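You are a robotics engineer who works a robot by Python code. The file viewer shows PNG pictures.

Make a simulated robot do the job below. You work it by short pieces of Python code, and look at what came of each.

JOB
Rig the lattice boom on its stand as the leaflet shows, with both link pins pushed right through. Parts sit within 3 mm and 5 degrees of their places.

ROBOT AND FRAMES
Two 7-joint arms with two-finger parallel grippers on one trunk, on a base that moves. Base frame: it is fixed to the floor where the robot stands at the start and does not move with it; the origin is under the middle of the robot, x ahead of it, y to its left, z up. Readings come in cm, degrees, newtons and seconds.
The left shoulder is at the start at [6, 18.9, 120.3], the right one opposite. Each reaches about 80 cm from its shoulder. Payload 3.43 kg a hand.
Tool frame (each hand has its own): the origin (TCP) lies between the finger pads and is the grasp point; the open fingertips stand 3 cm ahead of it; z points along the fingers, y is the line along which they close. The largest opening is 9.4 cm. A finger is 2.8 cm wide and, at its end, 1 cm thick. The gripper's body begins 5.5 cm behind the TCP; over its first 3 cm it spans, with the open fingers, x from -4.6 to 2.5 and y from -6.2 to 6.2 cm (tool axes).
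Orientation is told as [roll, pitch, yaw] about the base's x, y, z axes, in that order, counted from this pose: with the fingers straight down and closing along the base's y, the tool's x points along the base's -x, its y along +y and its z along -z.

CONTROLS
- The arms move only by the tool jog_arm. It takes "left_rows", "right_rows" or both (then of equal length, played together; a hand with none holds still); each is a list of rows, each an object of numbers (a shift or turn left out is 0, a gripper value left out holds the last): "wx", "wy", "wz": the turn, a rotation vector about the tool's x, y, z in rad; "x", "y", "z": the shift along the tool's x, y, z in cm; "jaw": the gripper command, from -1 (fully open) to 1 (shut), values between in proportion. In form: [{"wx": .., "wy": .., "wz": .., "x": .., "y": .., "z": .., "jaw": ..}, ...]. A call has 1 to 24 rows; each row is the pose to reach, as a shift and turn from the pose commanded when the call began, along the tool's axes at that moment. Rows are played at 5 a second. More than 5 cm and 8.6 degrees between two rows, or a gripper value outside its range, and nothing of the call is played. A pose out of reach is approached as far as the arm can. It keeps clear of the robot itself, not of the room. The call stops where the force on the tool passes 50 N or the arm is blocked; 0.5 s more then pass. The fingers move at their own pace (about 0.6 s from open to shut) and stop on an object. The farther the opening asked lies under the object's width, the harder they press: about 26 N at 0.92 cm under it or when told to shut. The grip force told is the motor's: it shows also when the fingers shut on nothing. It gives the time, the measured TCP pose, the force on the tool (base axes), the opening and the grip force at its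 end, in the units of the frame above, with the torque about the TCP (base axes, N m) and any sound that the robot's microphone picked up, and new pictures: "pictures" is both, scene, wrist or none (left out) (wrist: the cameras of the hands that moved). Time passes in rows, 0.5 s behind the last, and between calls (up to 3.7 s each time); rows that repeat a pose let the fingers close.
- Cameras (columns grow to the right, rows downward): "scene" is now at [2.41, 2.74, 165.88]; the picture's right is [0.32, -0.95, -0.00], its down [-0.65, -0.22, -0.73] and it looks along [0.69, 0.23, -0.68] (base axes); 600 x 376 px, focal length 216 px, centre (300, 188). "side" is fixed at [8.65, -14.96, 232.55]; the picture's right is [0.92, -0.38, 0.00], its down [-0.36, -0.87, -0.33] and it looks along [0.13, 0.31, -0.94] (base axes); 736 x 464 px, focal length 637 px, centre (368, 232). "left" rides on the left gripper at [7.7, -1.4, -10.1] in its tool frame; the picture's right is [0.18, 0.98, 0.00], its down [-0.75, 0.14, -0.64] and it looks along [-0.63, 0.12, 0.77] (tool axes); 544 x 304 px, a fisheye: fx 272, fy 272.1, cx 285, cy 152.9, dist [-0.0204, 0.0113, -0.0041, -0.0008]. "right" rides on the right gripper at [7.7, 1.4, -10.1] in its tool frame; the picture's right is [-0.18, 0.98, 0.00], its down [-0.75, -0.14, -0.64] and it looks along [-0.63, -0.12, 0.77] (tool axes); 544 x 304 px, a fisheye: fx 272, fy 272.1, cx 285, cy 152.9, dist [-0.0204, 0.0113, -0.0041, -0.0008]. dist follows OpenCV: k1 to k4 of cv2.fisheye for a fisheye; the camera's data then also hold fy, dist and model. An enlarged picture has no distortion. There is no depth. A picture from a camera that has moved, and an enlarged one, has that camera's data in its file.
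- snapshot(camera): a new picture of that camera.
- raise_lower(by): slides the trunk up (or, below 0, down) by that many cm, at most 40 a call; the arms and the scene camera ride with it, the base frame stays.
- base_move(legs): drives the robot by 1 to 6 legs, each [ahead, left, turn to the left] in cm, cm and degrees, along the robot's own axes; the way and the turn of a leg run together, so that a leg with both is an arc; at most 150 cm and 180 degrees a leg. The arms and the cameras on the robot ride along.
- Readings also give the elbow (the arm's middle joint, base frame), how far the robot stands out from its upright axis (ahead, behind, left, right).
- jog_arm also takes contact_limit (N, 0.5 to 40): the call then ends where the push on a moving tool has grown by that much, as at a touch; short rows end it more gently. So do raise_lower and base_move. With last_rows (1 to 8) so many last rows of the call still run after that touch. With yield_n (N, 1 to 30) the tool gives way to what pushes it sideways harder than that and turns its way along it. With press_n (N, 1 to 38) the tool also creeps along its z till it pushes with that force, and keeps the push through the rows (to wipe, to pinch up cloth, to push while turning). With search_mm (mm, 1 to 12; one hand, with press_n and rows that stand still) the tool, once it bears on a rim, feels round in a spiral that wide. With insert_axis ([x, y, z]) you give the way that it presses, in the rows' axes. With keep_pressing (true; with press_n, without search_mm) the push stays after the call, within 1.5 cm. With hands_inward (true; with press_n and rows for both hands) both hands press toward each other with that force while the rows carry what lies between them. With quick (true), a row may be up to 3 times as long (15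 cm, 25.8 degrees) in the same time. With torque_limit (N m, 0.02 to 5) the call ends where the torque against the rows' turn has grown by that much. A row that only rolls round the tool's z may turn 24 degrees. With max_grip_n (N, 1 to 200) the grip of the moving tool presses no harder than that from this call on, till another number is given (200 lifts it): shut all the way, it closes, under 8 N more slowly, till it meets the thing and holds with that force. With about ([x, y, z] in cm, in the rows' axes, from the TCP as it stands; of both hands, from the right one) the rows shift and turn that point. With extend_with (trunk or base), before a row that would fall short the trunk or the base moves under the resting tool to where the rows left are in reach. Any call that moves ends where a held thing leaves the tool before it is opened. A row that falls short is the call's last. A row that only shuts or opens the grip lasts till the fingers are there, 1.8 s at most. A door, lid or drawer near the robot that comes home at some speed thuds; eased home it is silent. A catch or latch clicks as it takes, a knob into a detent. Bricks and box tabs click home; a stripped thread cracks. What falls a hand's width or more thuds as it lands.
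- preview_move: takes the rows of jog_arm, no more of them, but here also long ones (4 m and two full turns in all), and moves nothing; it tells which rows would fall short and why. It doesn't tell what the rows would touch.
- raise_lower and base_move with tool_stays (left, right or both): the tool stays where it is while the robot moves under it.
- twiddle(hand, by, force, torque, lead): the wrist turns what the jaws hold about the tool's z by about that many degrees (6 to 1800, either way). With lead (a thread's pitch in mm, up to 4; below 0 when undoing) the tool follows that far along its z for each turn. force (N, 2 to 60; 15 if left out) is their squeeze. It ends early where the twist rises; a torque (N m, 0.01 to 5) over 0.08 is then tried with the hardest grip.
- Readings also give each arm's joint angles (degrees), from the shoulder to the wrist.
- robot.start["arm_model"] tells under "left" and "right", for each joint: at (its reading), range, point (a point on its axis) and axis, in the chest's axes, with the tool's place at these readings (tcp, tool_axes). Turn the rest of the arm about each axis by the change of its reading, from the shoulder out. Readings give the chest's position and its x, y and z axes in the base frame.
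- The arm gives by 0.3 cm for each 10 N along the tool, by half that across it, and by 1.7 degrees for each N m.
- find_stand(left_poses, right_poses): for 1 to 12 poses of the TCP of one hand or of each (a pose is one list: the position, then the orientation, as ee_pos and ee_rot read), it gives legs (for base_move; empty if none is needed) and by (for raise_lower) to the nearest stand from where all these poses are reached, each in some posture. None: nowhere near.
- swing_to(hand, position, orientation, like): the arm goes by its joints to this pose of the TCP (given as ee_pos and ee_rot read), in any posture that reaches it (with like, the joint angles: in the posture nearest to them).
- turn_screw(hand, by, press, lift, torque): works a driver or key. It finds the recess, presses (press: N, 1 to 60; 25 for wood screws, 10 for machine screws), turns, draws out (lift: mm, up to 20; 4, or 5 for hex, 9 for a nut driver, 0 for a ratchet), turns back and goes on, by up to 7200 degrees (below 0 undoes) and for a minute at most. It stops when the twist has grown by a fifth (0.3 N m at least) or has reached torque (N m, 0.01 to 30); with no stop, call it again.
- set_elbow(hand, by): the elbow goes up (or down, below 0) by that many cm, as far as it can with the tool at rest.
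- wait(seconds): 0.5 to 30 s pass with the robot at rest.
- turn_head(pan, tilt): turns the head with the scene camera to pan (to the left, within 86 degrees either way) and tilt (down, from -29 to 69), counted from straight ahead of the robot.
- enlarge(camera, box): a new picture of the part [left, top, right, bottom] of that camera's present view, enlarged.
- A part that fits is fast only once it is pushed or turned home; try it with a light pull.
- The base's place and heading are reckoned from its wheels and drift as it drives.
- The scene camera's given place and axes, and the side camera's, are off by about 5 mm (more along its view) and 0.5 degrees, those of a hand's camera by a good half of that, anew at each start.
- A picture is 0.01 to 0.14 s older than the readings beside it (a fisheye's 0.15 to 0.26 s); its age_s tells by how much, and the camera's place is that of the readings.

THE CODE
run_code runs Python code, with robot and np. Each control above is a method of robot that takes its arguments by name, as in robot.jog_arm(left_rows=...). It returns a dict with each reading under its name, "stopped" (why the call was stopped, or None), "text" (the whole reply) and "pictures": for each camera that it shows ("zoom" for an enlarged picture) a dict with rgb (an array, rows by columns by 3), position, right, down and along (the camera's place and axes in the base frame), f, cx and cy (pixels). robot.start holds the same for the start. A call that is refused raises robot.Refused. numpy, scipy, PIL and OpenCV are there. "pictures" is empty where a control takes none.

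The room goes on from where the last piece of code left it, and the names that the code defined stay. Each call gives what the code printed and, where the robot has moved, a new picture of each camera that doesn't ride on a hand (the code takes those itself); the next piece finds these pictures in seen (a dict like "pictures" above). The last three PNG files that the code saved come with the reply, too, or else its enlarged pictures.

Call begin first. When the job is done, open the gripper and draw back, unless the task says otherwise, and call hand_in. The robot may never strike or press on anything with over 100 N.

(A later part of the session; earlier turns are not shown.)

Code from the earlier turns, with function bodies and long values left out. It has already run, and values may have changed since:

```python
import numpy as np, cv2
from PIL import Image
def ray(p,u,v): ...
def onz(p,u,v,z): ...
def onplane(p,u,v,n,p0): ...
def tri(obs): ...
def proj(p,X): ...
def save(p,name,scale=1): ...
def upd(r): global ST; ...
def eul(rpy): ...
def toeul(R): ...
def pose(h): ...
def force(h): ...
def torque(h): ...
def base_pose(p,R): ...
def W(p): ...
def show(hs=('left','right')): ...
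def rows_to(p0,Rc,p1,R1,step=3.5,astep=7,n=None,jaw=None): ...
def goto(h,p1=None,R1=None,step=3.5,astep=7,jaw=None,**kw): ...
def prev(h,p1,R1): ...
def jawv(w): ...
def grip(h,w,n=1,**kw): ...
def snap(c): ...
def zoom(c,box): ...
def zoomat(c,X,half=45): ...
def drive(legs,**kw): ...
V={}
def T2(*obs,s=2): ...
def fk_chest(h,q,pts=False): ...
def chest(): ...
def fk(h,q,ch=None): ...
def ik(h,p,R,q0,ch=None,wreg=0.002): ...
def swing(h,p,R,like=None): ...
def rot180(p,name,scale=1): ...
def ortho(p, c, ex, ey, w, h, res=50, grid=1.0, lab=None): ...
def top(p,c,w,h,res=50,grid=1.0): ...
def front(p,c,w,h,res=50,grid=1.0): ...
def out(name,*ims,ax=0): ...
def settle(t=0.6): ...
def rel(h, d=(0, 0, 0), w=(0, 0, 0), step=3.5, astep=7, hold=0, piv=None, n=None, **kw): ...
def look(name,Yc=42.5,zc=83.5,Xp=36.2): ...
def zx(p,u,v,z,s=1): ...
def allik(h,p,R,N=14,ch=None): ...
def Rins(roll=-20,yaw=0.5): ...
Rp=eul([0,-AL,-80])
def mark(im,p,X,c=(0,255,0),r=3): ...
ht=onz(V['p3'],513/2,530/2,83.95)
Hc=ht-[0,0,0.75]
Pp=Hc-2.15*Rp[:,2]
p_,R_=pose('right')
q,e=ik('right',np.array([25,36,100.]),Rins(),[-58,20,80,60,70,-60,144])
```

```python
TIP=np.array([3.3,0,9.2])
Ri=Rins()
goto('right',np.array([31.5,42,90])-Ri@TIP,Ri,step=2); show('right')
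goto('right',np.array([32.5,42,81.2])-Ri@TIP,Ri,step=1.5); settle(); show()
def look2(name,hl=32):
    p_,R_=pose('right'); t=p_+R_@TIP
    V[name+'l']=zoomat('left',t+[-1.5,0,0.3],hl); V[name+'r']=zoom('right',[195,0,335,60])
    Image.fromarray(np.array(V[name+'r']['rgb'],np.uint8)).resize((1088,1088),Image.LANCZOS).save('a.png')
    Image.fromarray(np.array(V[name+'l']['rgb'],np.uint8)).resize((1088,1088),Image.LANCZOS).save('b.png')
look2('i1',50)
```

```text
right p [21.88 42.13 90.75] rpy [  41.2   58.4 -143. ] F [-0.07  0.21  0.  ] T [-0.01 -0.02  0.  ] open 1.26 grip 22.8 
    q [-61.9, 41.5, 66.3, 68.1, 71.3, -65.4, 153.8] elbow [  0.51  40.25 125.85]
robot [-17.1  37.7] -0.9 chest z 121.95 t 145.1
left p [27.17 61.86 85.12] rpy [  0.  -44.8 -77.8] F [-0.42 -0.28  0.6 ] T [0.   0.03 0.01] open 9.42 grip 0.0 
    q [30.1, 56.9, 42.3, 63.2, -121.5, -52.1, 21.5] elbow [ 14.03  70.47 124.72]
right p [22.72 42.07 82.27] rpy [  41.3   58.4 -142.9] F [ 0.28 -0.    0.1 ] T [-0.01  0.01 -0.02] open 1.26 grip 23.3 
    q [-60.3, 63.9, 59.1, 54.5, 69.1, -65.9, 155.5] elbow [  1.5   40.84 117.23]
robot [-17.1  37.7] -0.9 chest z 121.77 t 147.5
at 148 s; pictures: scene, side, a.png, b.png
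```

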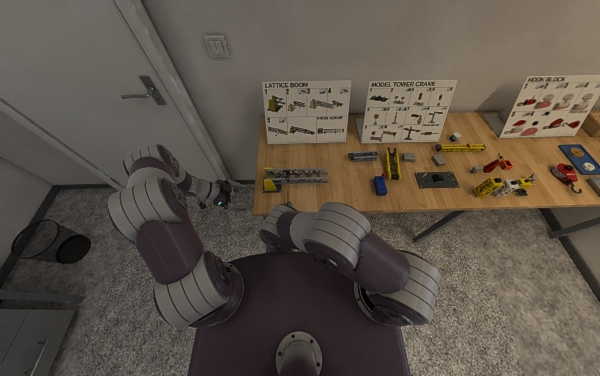

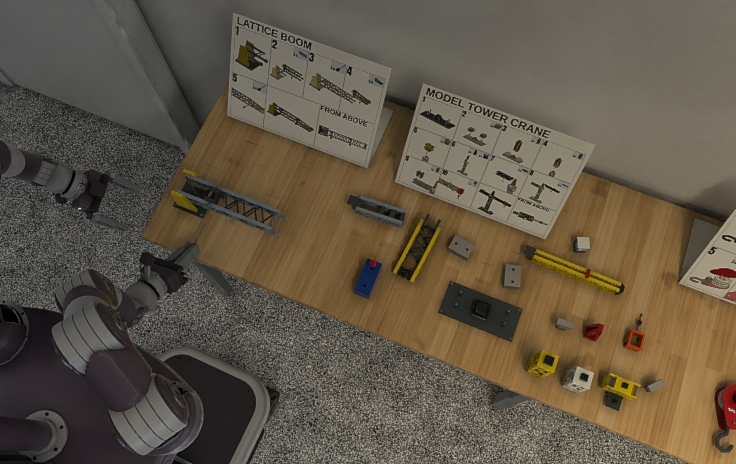

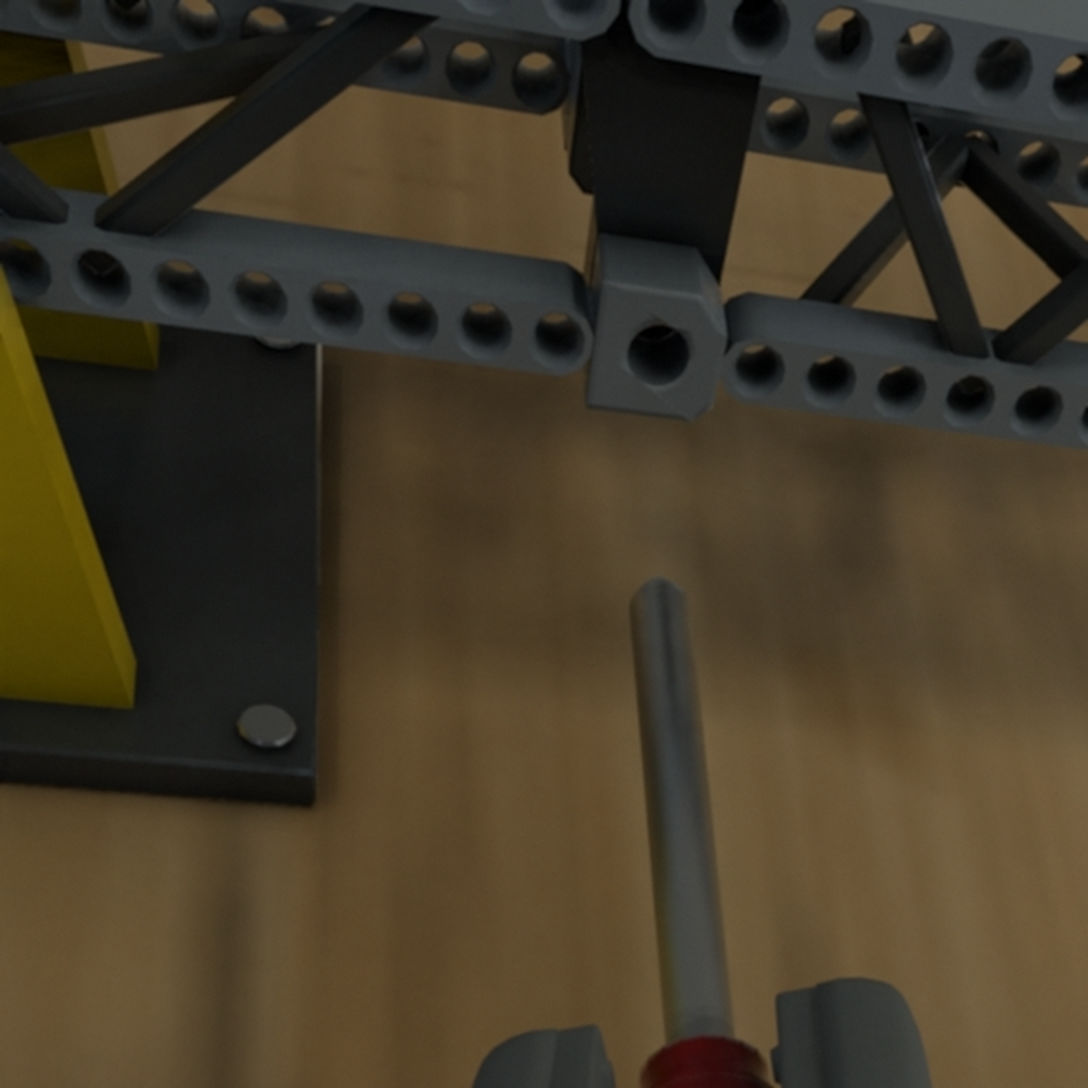

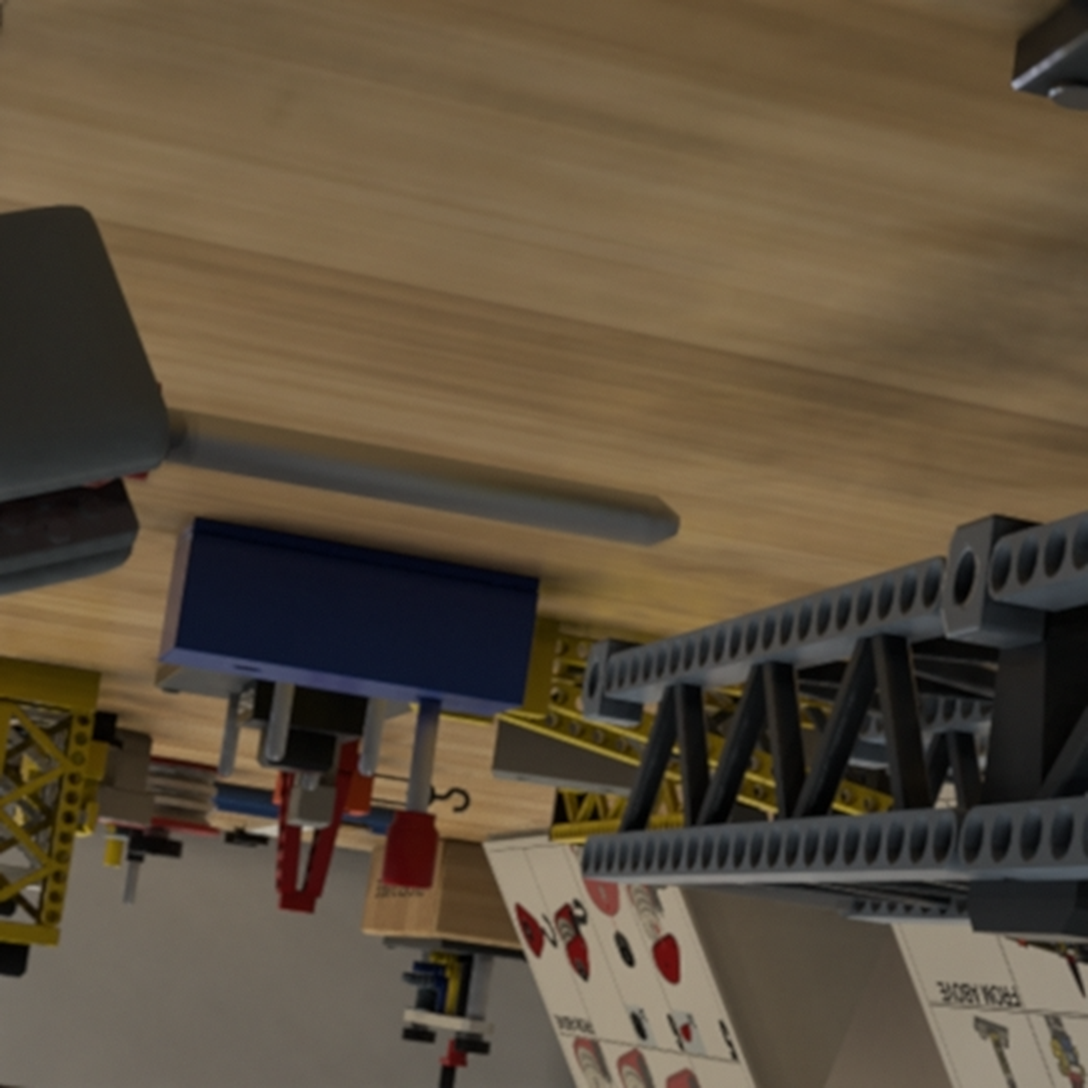

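```python
def pinrel(nm,H,hr,pr,hl,pl,tipl,s=2):
    H=np.array(H,float); N=[];O=[]
    f=lambda k,uv: ray(V[nm+k],(uv[0]+.5)/s-.5,(uv[1]+.5)/s-.5)
    for k,h,pp in (('r',hr,pr),('l',hl,pl)):
        o,d=f(k,h); off=(H-o)-d*((H-o)@d); print(k,'cam offset',off); o=o+off
        n=np.cross(f(k,pp[0])[1],f(k,pp[1])[1]); N.append(n/np.linalg.norm(n)); O.append(o)
    a=np.cross(*N); a/=np.linalg.norm(a); a*=np.sign(a[0])
    dt=f('l',tipl)[1]; tip=O[1]+dt*((O[0]-O[1])@N[0])/(dt@N[0])
    at=tip+a*(H[0]-tip[0])/a[0]
    print('axis yaw %.2f pitch(up) %.2f'%(np.degrees(np.arctan2(a[1],a[0])),np.degrees(np.arcsin(a[2]))),'tip-H',tip-H,'axis at face -H',at-H)
    return tip,a
H1=[35.45,42.0,81.15]
tip,a=pinrel('i1',H1,(658,354),[(657,605),(699,1035)],(963,575),[(180,435),(650,519)],(679,523))
p_,R_=pose('right'); print(R_.T@(tip-p_),R_.T@a)
```

```text
r cam offset [-0.19  0.47 -0.42]
l cam offset [-0.51 -0.19 -0.08]
axis yaw 0.33 pitch(up) -0.64 tip-H [-3.69  0.26  0.08] axis at face -H [0.   0.29 0.04]
[ 2.95 -0.5   8.6 ] [ 0.41 -0.    0.91]
at 148 s; pictures: none, as the robot has not moved
```

```python
TIP=np.array([3.2,0,9.0])
rel('right',[0,-0.27,-0.08],[0,-0.6,0.2],piv=TIP,n=2)
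rel('right',[2.9,0.02,0],step=0.6); settle(); show('right')
look2('i2',45)
```

```text
right p [25.65 41.94 81.96] rpy [  41.1   59.  -143.1] F [ 0.71 -0.57 -0.5 ] T [ 0.02 -0.04  0.  ] open 1.26 grip 23.4 
    q [-55.9, 66.3, 57.1, 51.6, 65.5, -65.1, 153.6] elbow [  3.56  39.82 116.79]
robot [-17.1  37.7] -0.9 chest z 121.77 t 150.2
at 150 s; pictures: scene, side, a.png, b.png
```

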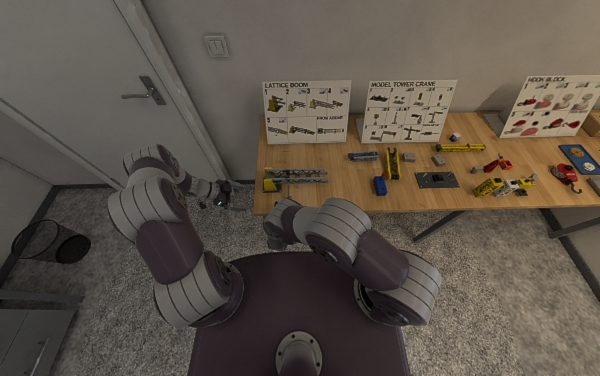

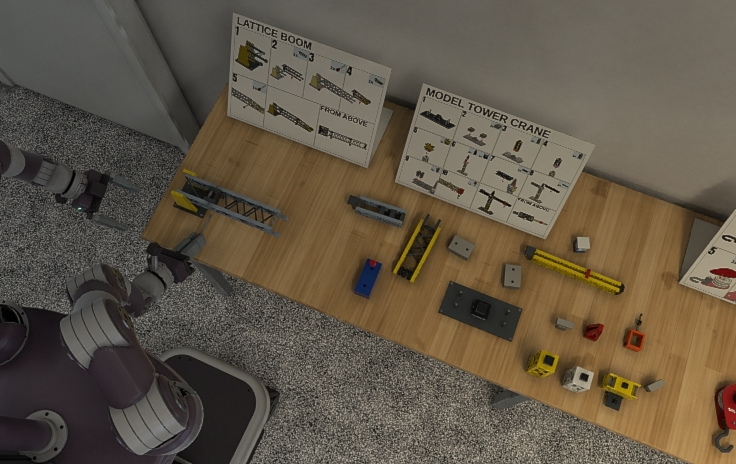

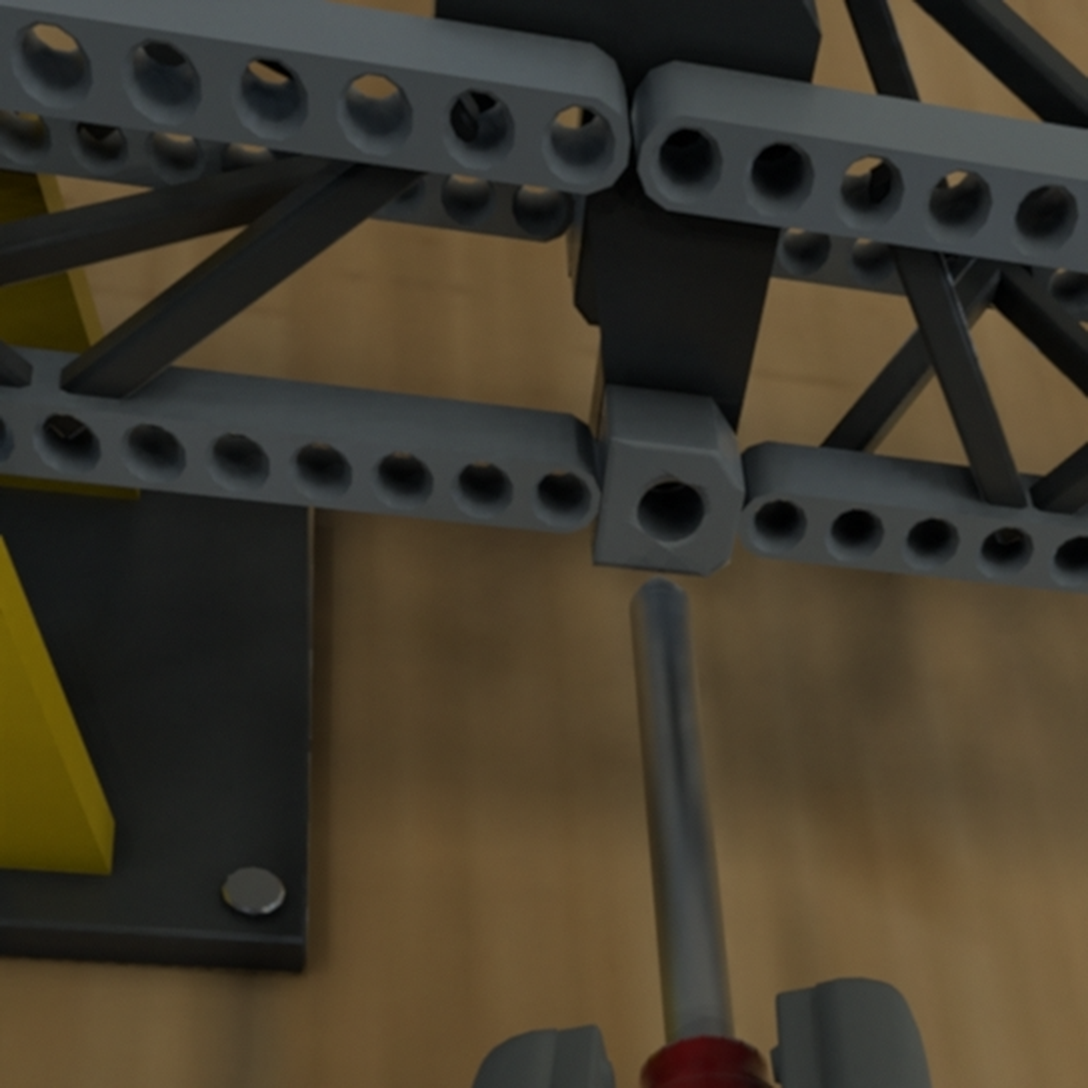

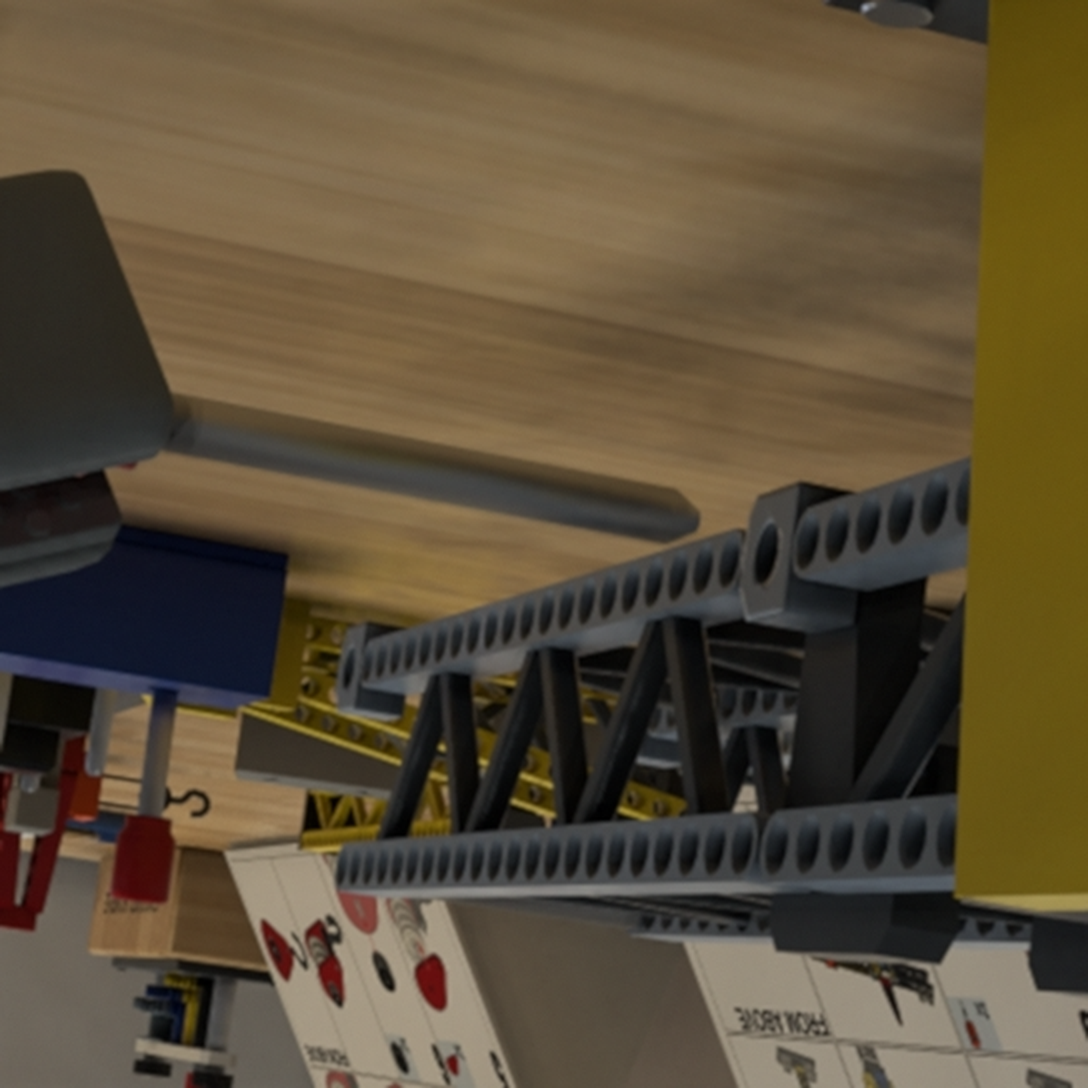

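```python
tip,a=pinrel('i2',H1,(670,510),[(659,605),(699,1035)],(765,551),[(185,423),(668,514)],(699,519))
```

```text
r cam offset [-0.19  0.4  -0.37]
l cam offset [-0.51 -0.19 -0.08]
axis yaw 0.01 pitch(up) -0.30 tip-H [-0.85  0.16 -0.18] axis at face -H [ 0.    0.16 -0.18]
at 150 s; pictures: none, as the robot has not moved
```

```python
rel('right',[0.55,-0.16,0.18],[0,-0.2,0.4],piv=TIP,n=3); settle(); show('right')
look2('i3',45)
```

```text
right p [26.07 41.78 82.07] rpy [  41.2   59.  -142.5] F [ 0.71 -0.71  0.4 ] T [-0.01  0.04 -0.02] open 1.26 grip 23.2 
    q [-54.8, 65.7, 57.3, 51.8, 63.9, -64.8, 153.5] elbow [  3.93  39.67 116.53]
robot [-17.1  37.7] -0.9 chest z 121.77 t 152.1
at 152 s; pictures: scene, side, a.png, b.png
```

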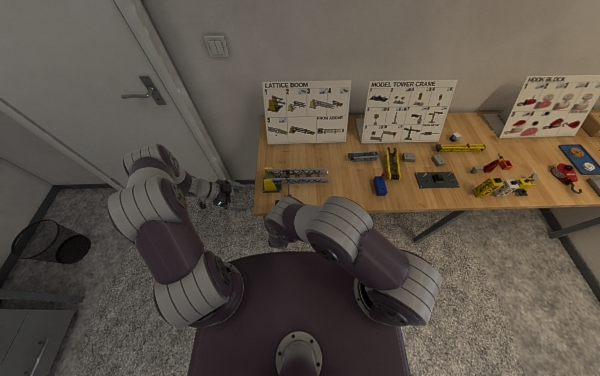

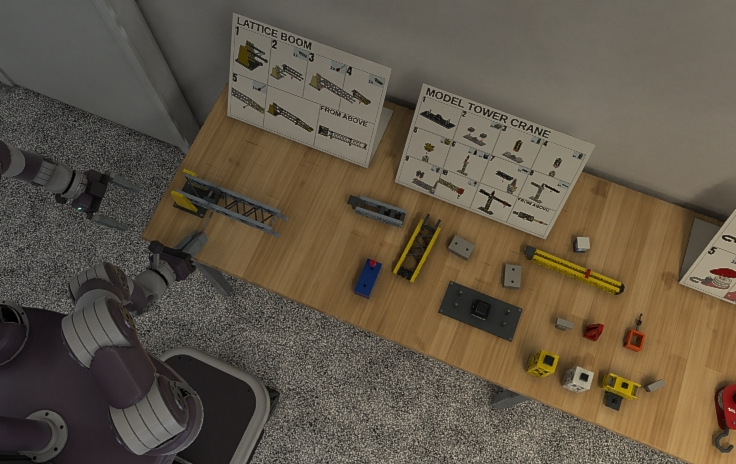

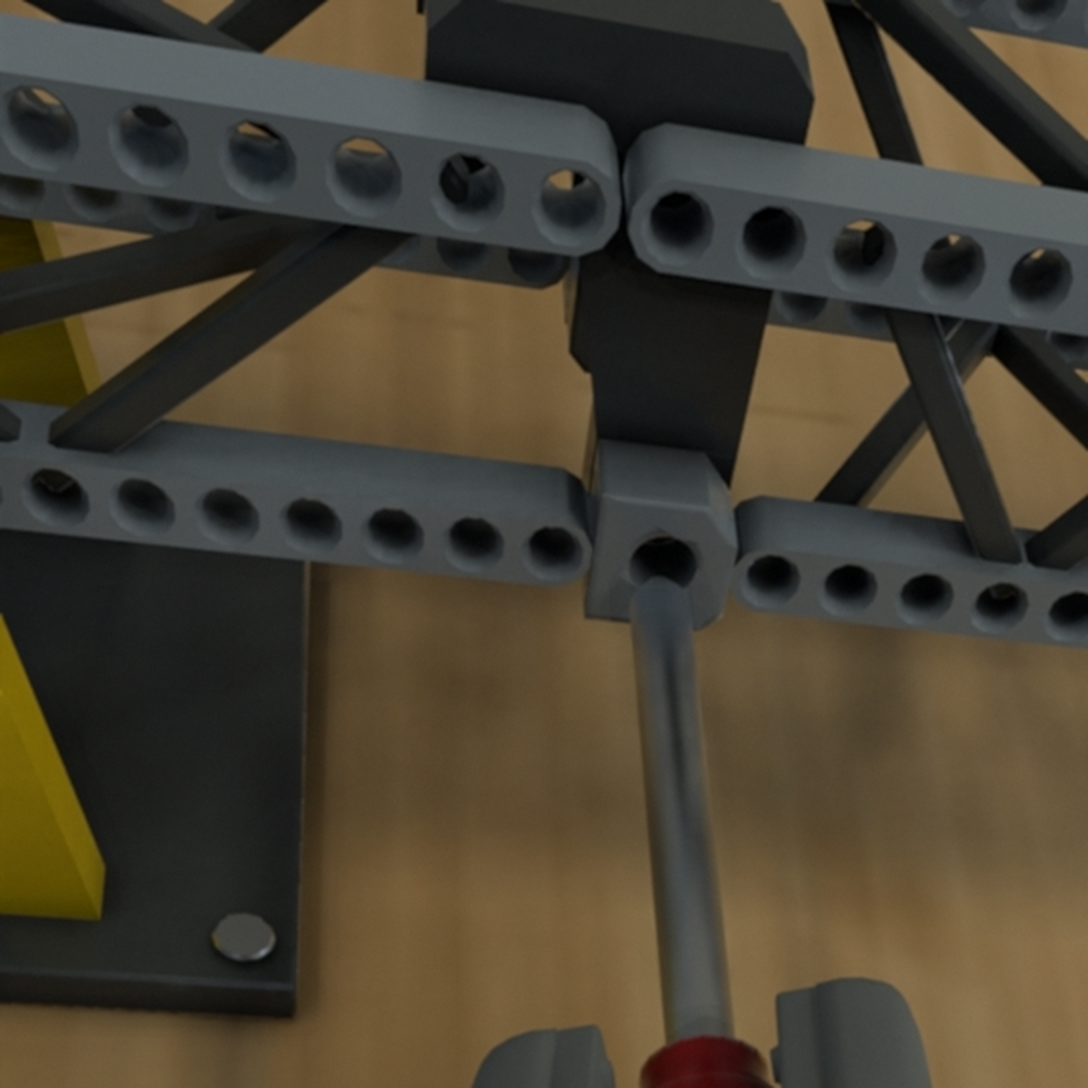

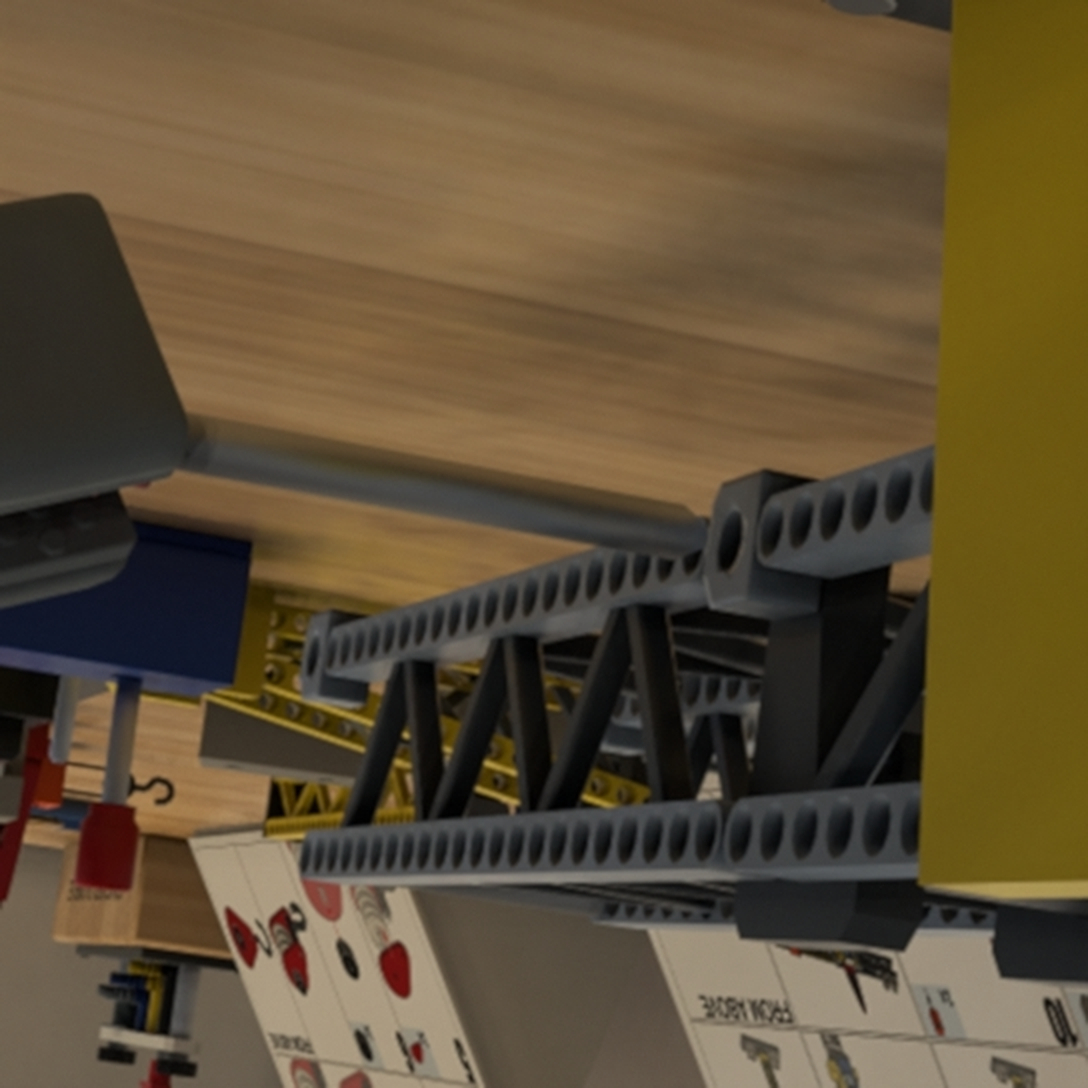

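```python
tip,a=pinrel('i3',H1,(663,562),[(660,605),(699,1035)],(730,541),[(200,445),(678,530)],(708,536))
off=tip+a*(H1[0]-tip[0])/a[0]-H1
rel('right',[0,-off[1],-off[2]],n=1)
rel('right',[2.2,0.02,0],step=0.15,contact_limit=6,hold=2); settle(); show('right')
def look3(name,c,hl=55):
    V[name+'l']=zoomat('left',c,hl); V[name+'r']=zoom('right',[180,0,350,140])
    out('a.png',*[cv2.resize(np.array(x,np.uint8),(700,700),interpolation=cv2.INTER_CUBIC) for x in (V[name+'r']['rgb'],np.array(V[name+'l']['rgb'])[::-1,::-1])],ax=1)
look3('i4',[34,42,81.5])
```

```text
r cam offset [-0.22  0.48 -0.4 ]
l cam offset [-0.53 -0.19 -0.1 ]
axis yaw 0.40 pitch(up) -0.67 tip-H [-0.28  0.07  0.  ] axis at face -H [0.   0.07 0.  ]
right p [28.29 41.56 82.11] rpy [  41.    58.7 -142.5] F [-0.64  1.06 -0.2 ] T [0.03 0.03 0.06] open 1.26 grip 23.3 
    q [-51.5, 66.9, 55.7, 50.2, 61.3, -63.5, 151.6] elbow [  4.94  38.83 116.32]
robot [-17.1  37.7] -0.9 chest z 121.77 t 156.7
at 157 s; pictures: scene, side, a.png
```

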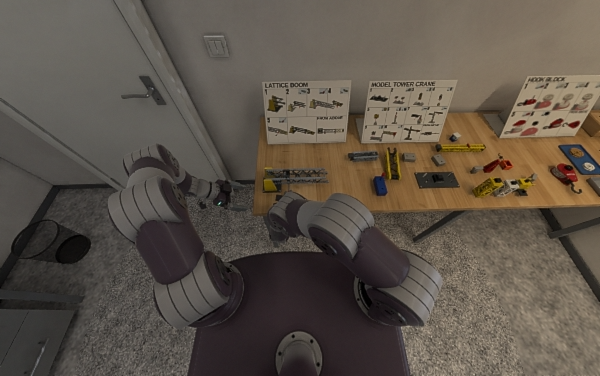

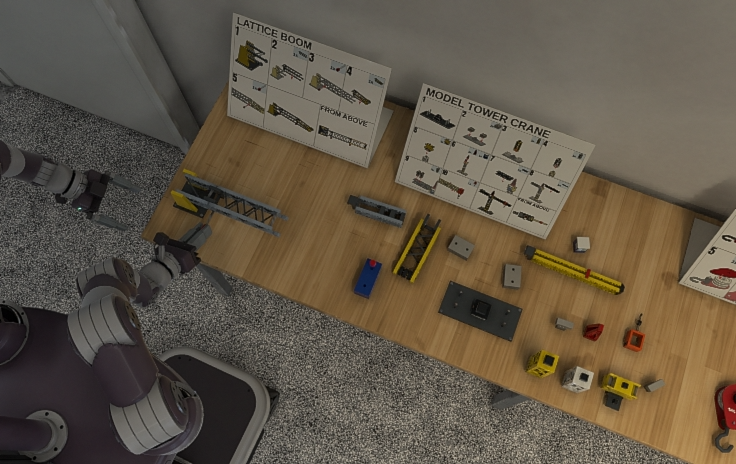

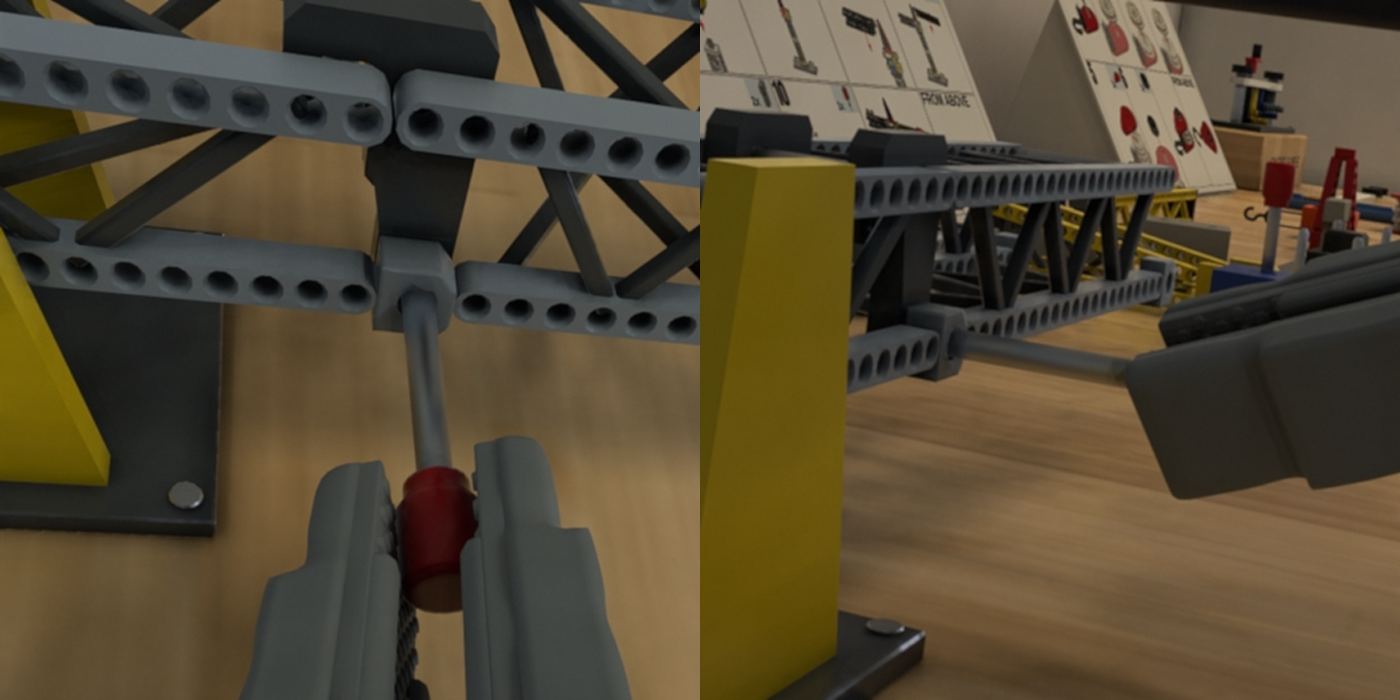

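```python
rel('right',[0,0.04,0],n=1)
rel('right',[3.0,0.03,0],step=0.15,contact_limit=7,hold=2); settle(); show('right')
look3('i5',[34,42,81.5])
```

```text
right p [31.25 41.78 82.22] rpy [  41.2   58.8 -142.5] F [-2.05 -2.33 -4.  ] T [-0.02  0.16 -0.12] open 1.26 grip 23.5 
    q [-48.1, 69.5, 52.3, 47.2, 59.9, -61.3, 148.0] elbow [  6.73  38.13 116.17]
robot [-17.1  37.7] -0.9 chest z 121.82 t 162.6
at 163 s; pictures: scene, side, a.png
```

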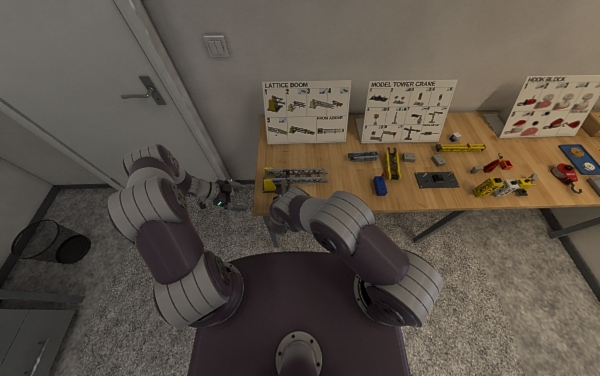

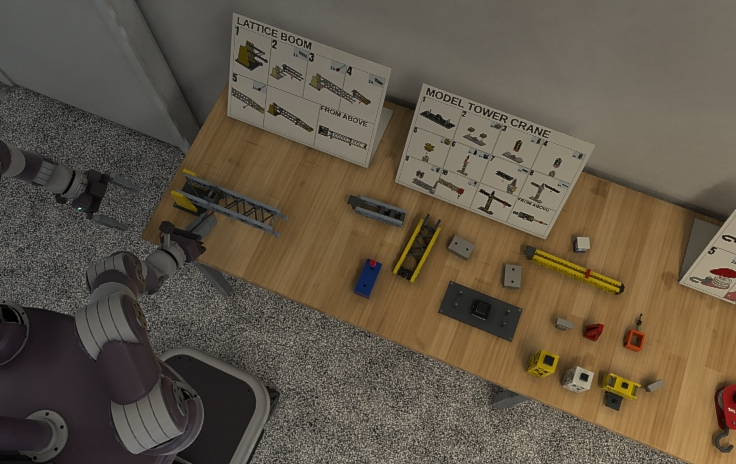

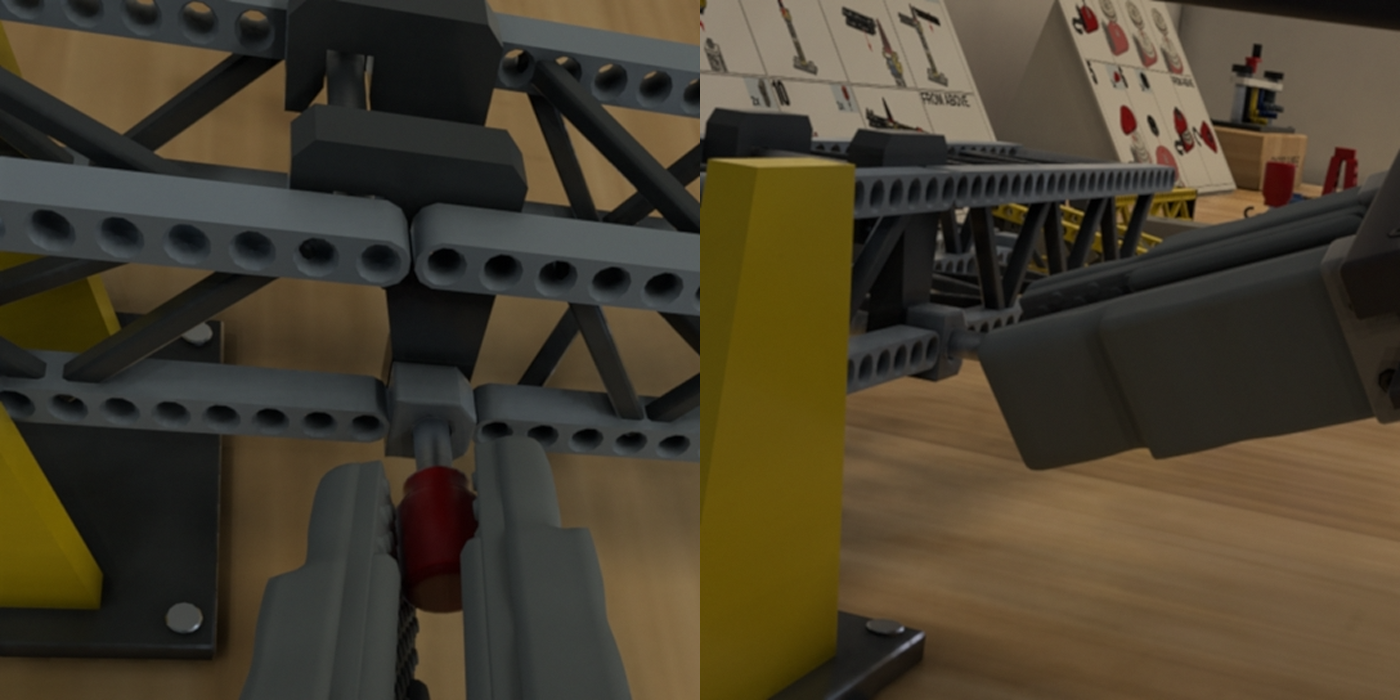

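```python
rel('right',[0,-0.05,-0.09],n=1,hold=2); show('right')
rel('right',[1.3,0.0,-0.02],step=0.1,contact_limit=6,hold=2); settle(); show('right')
look3('i6',[34,42,81.5])
```

```text
right p [31.25 41.78 82.2 ] rpy [  41.4   59.1 -142.3] F [-0.07 -0.07 -1.  ] T [ 0.01  0.06 -0.03] open 1.26 grip 23.3 
    q [-48.1, 69.7, 52.4, 47.0, 59.6, -61.5, 148.2] elbow [  6.52  38.11 115.95]
robot [-17.1   37.71] -0.9 chest z 121.82 t 163.3
STOPPED: stopped in row 16 (right hand): the force on the tool changed by as much as was asked; the commanded pose now lies on the row's line, as far along as the tool got
right p [32.54 41.72 82.08] rpy [  41.5   59.1 -142.1] F [-3.11  1.41  0.8 ] T [0.01 0.01 0.08] open 1.26 grip 23.2 
    q [-46.6, 70.9, 51.2, 45.7, 58.5, -60.6, 147.1] elbow [  7.07  37.69 115.78]
robot [-17.1  37.7] -0.9 chest z 121.79 t 167.6
at 168 s; pictures: scene, side, a.png
```

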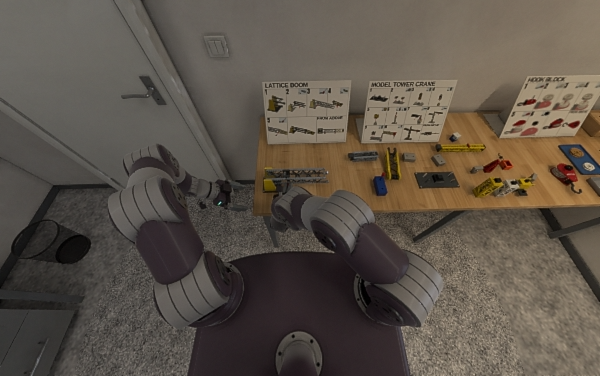

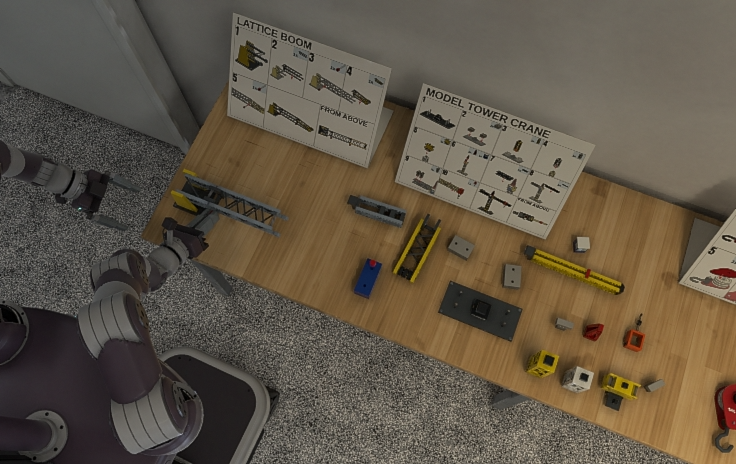

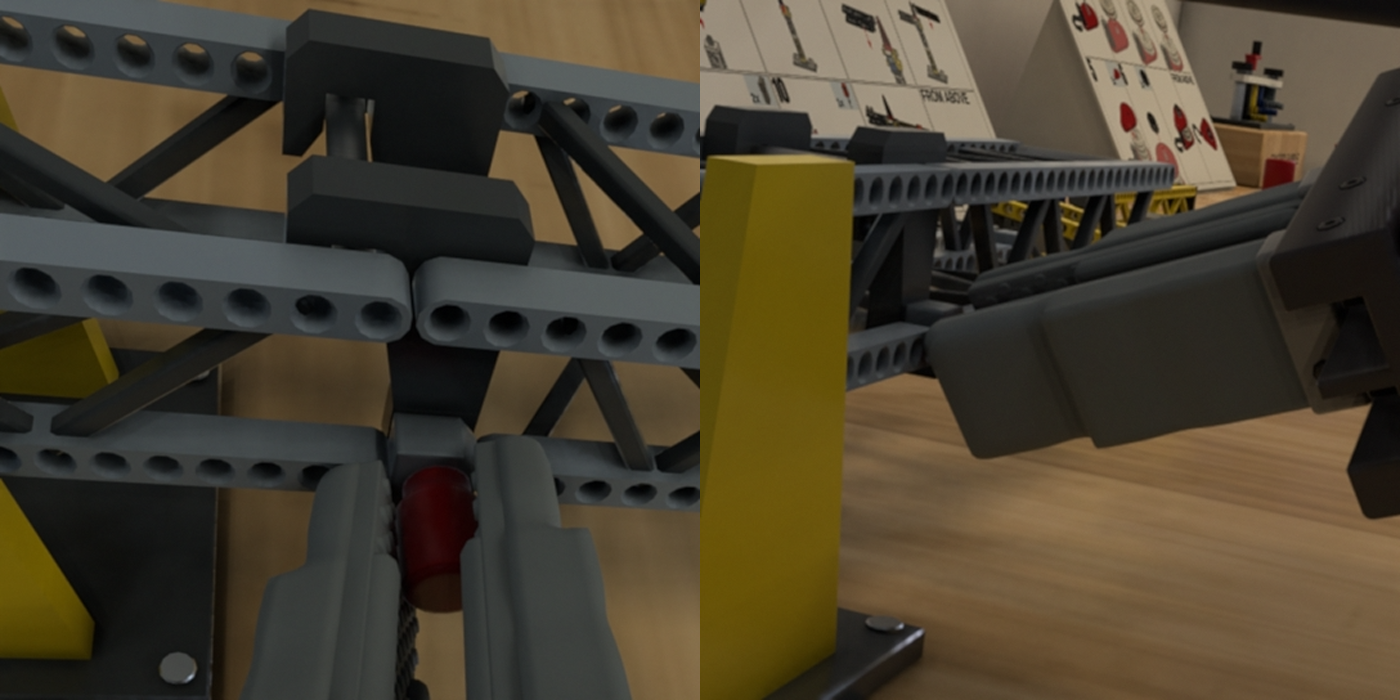

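```python
P_ins1=pose('right')
upd(robot.jog_arm(right_rows=[{'jaw':jawv(w)} for w in (0.8,1.3,1.8,2.4,2.8)])); 
rel('right',[-3.5,0,0],step=0.5); settle(); show('right')
look3('i7',[35,42,81.5],25)
z=zoomat('side',[38,42,81],25)
```

```text
right p [28.99 41.58 81.93] rpy [  41.9   59.  -141.6] F [ 0.64 -0.49  0.8 ] T [0.04 0.03 0.01] open 2.78 grip 0.0 
    q [-50.8, 67.9, 55.3, 48.9, 60.7, -63.4, 150.8] elbow [  5.37  38.45 116.21]
robot [-17.1   37.71] -0.9 chest z 121.79 t 171.7
at 172 s; pictures: scene, side, a.png
```

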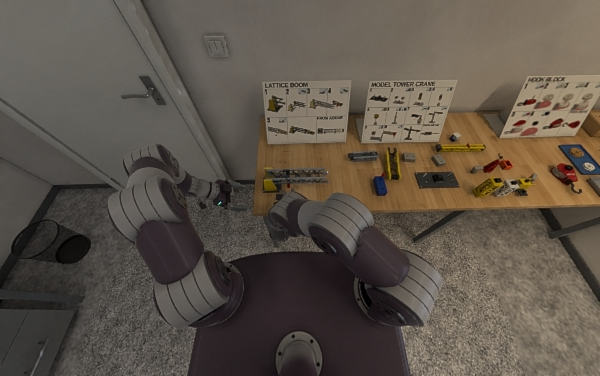

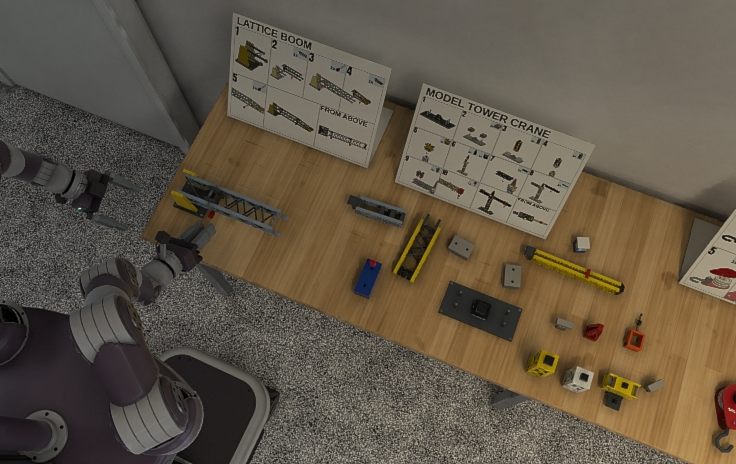

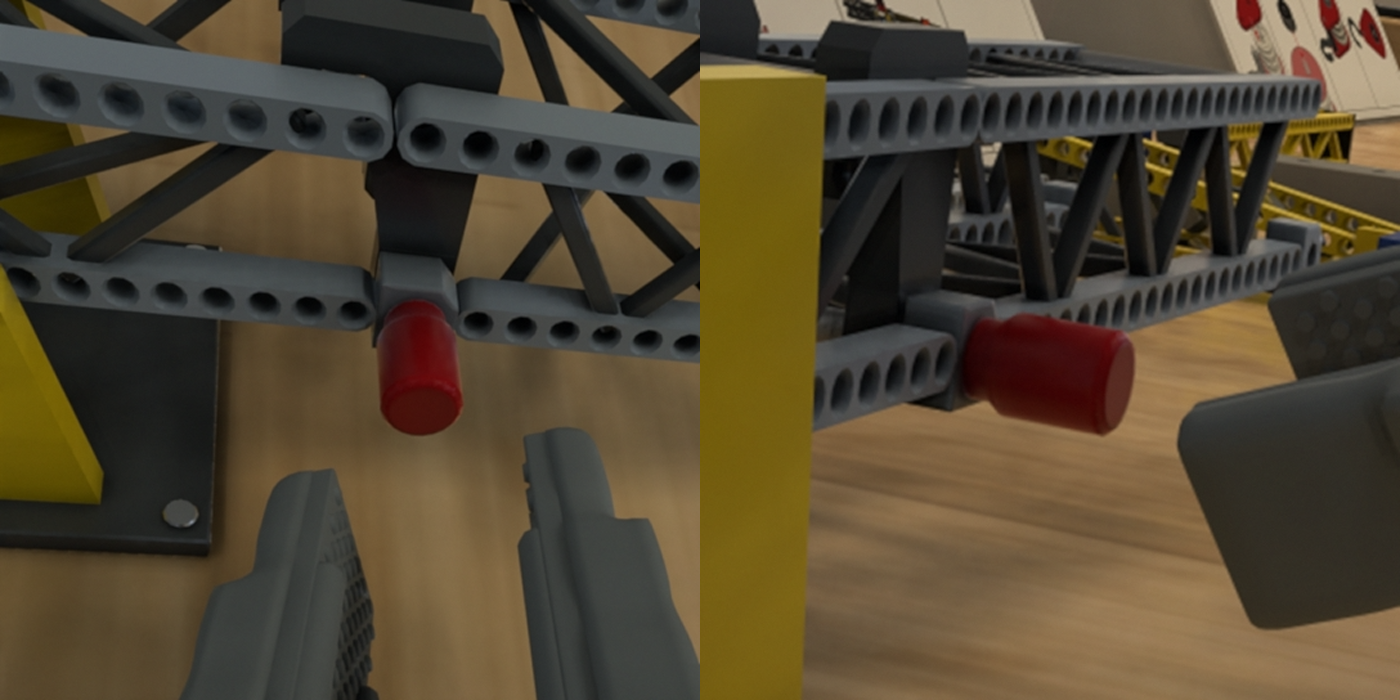

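```python
grip('right',0,n=2)
rel('right',[0.6,-0.1,-0.5],n=2); settle(); 
r=rel('right',[1.6,0,0],step=0.08,contact_limit=8); settle(); show('right')
look3('i8',[35,42,81.5],25)
rel('right',[-3,0,0],step=0.6); show('right')
```

```text
STOPPED: stopped in row 18 (right hand): the force on the tool changed by as much as was asked; the commanded pose now lies on the row's line, as far along as the tool got
right p [30.33 41.62 81.54] rpy [  41.8   58.8 -141.6] F [-1.7  -0.57 -0.3 ] T [-0.01  0.02  0.01] open 0.0 grip 20.1 
    q [-48.9, 69.8, 53.5, 47.0, 59.7, -62.2, 149.1] elbow [  6.13  38.7  115.39]
robot [-17.1  37.7] -0.9 chest z 121.79 t 178.6
right p [27.49 41.66 81.51] rpy [  41.9   58.9 -141.7] F [ 0.35  0.07 -0.5 ] T [ 0.04 -0.03  0.01] open 0.0 grip 20.3 
    q [-52.9, 67.9, 56.5, 49.3, 62.2, -64.4, 152.1] elbow [  4.45  38.73 115.94]
robot [-17.1  37.7] -0.9 chest z 121.79 t 180.1
at 180 s; pictures: scene, side, a.png
```

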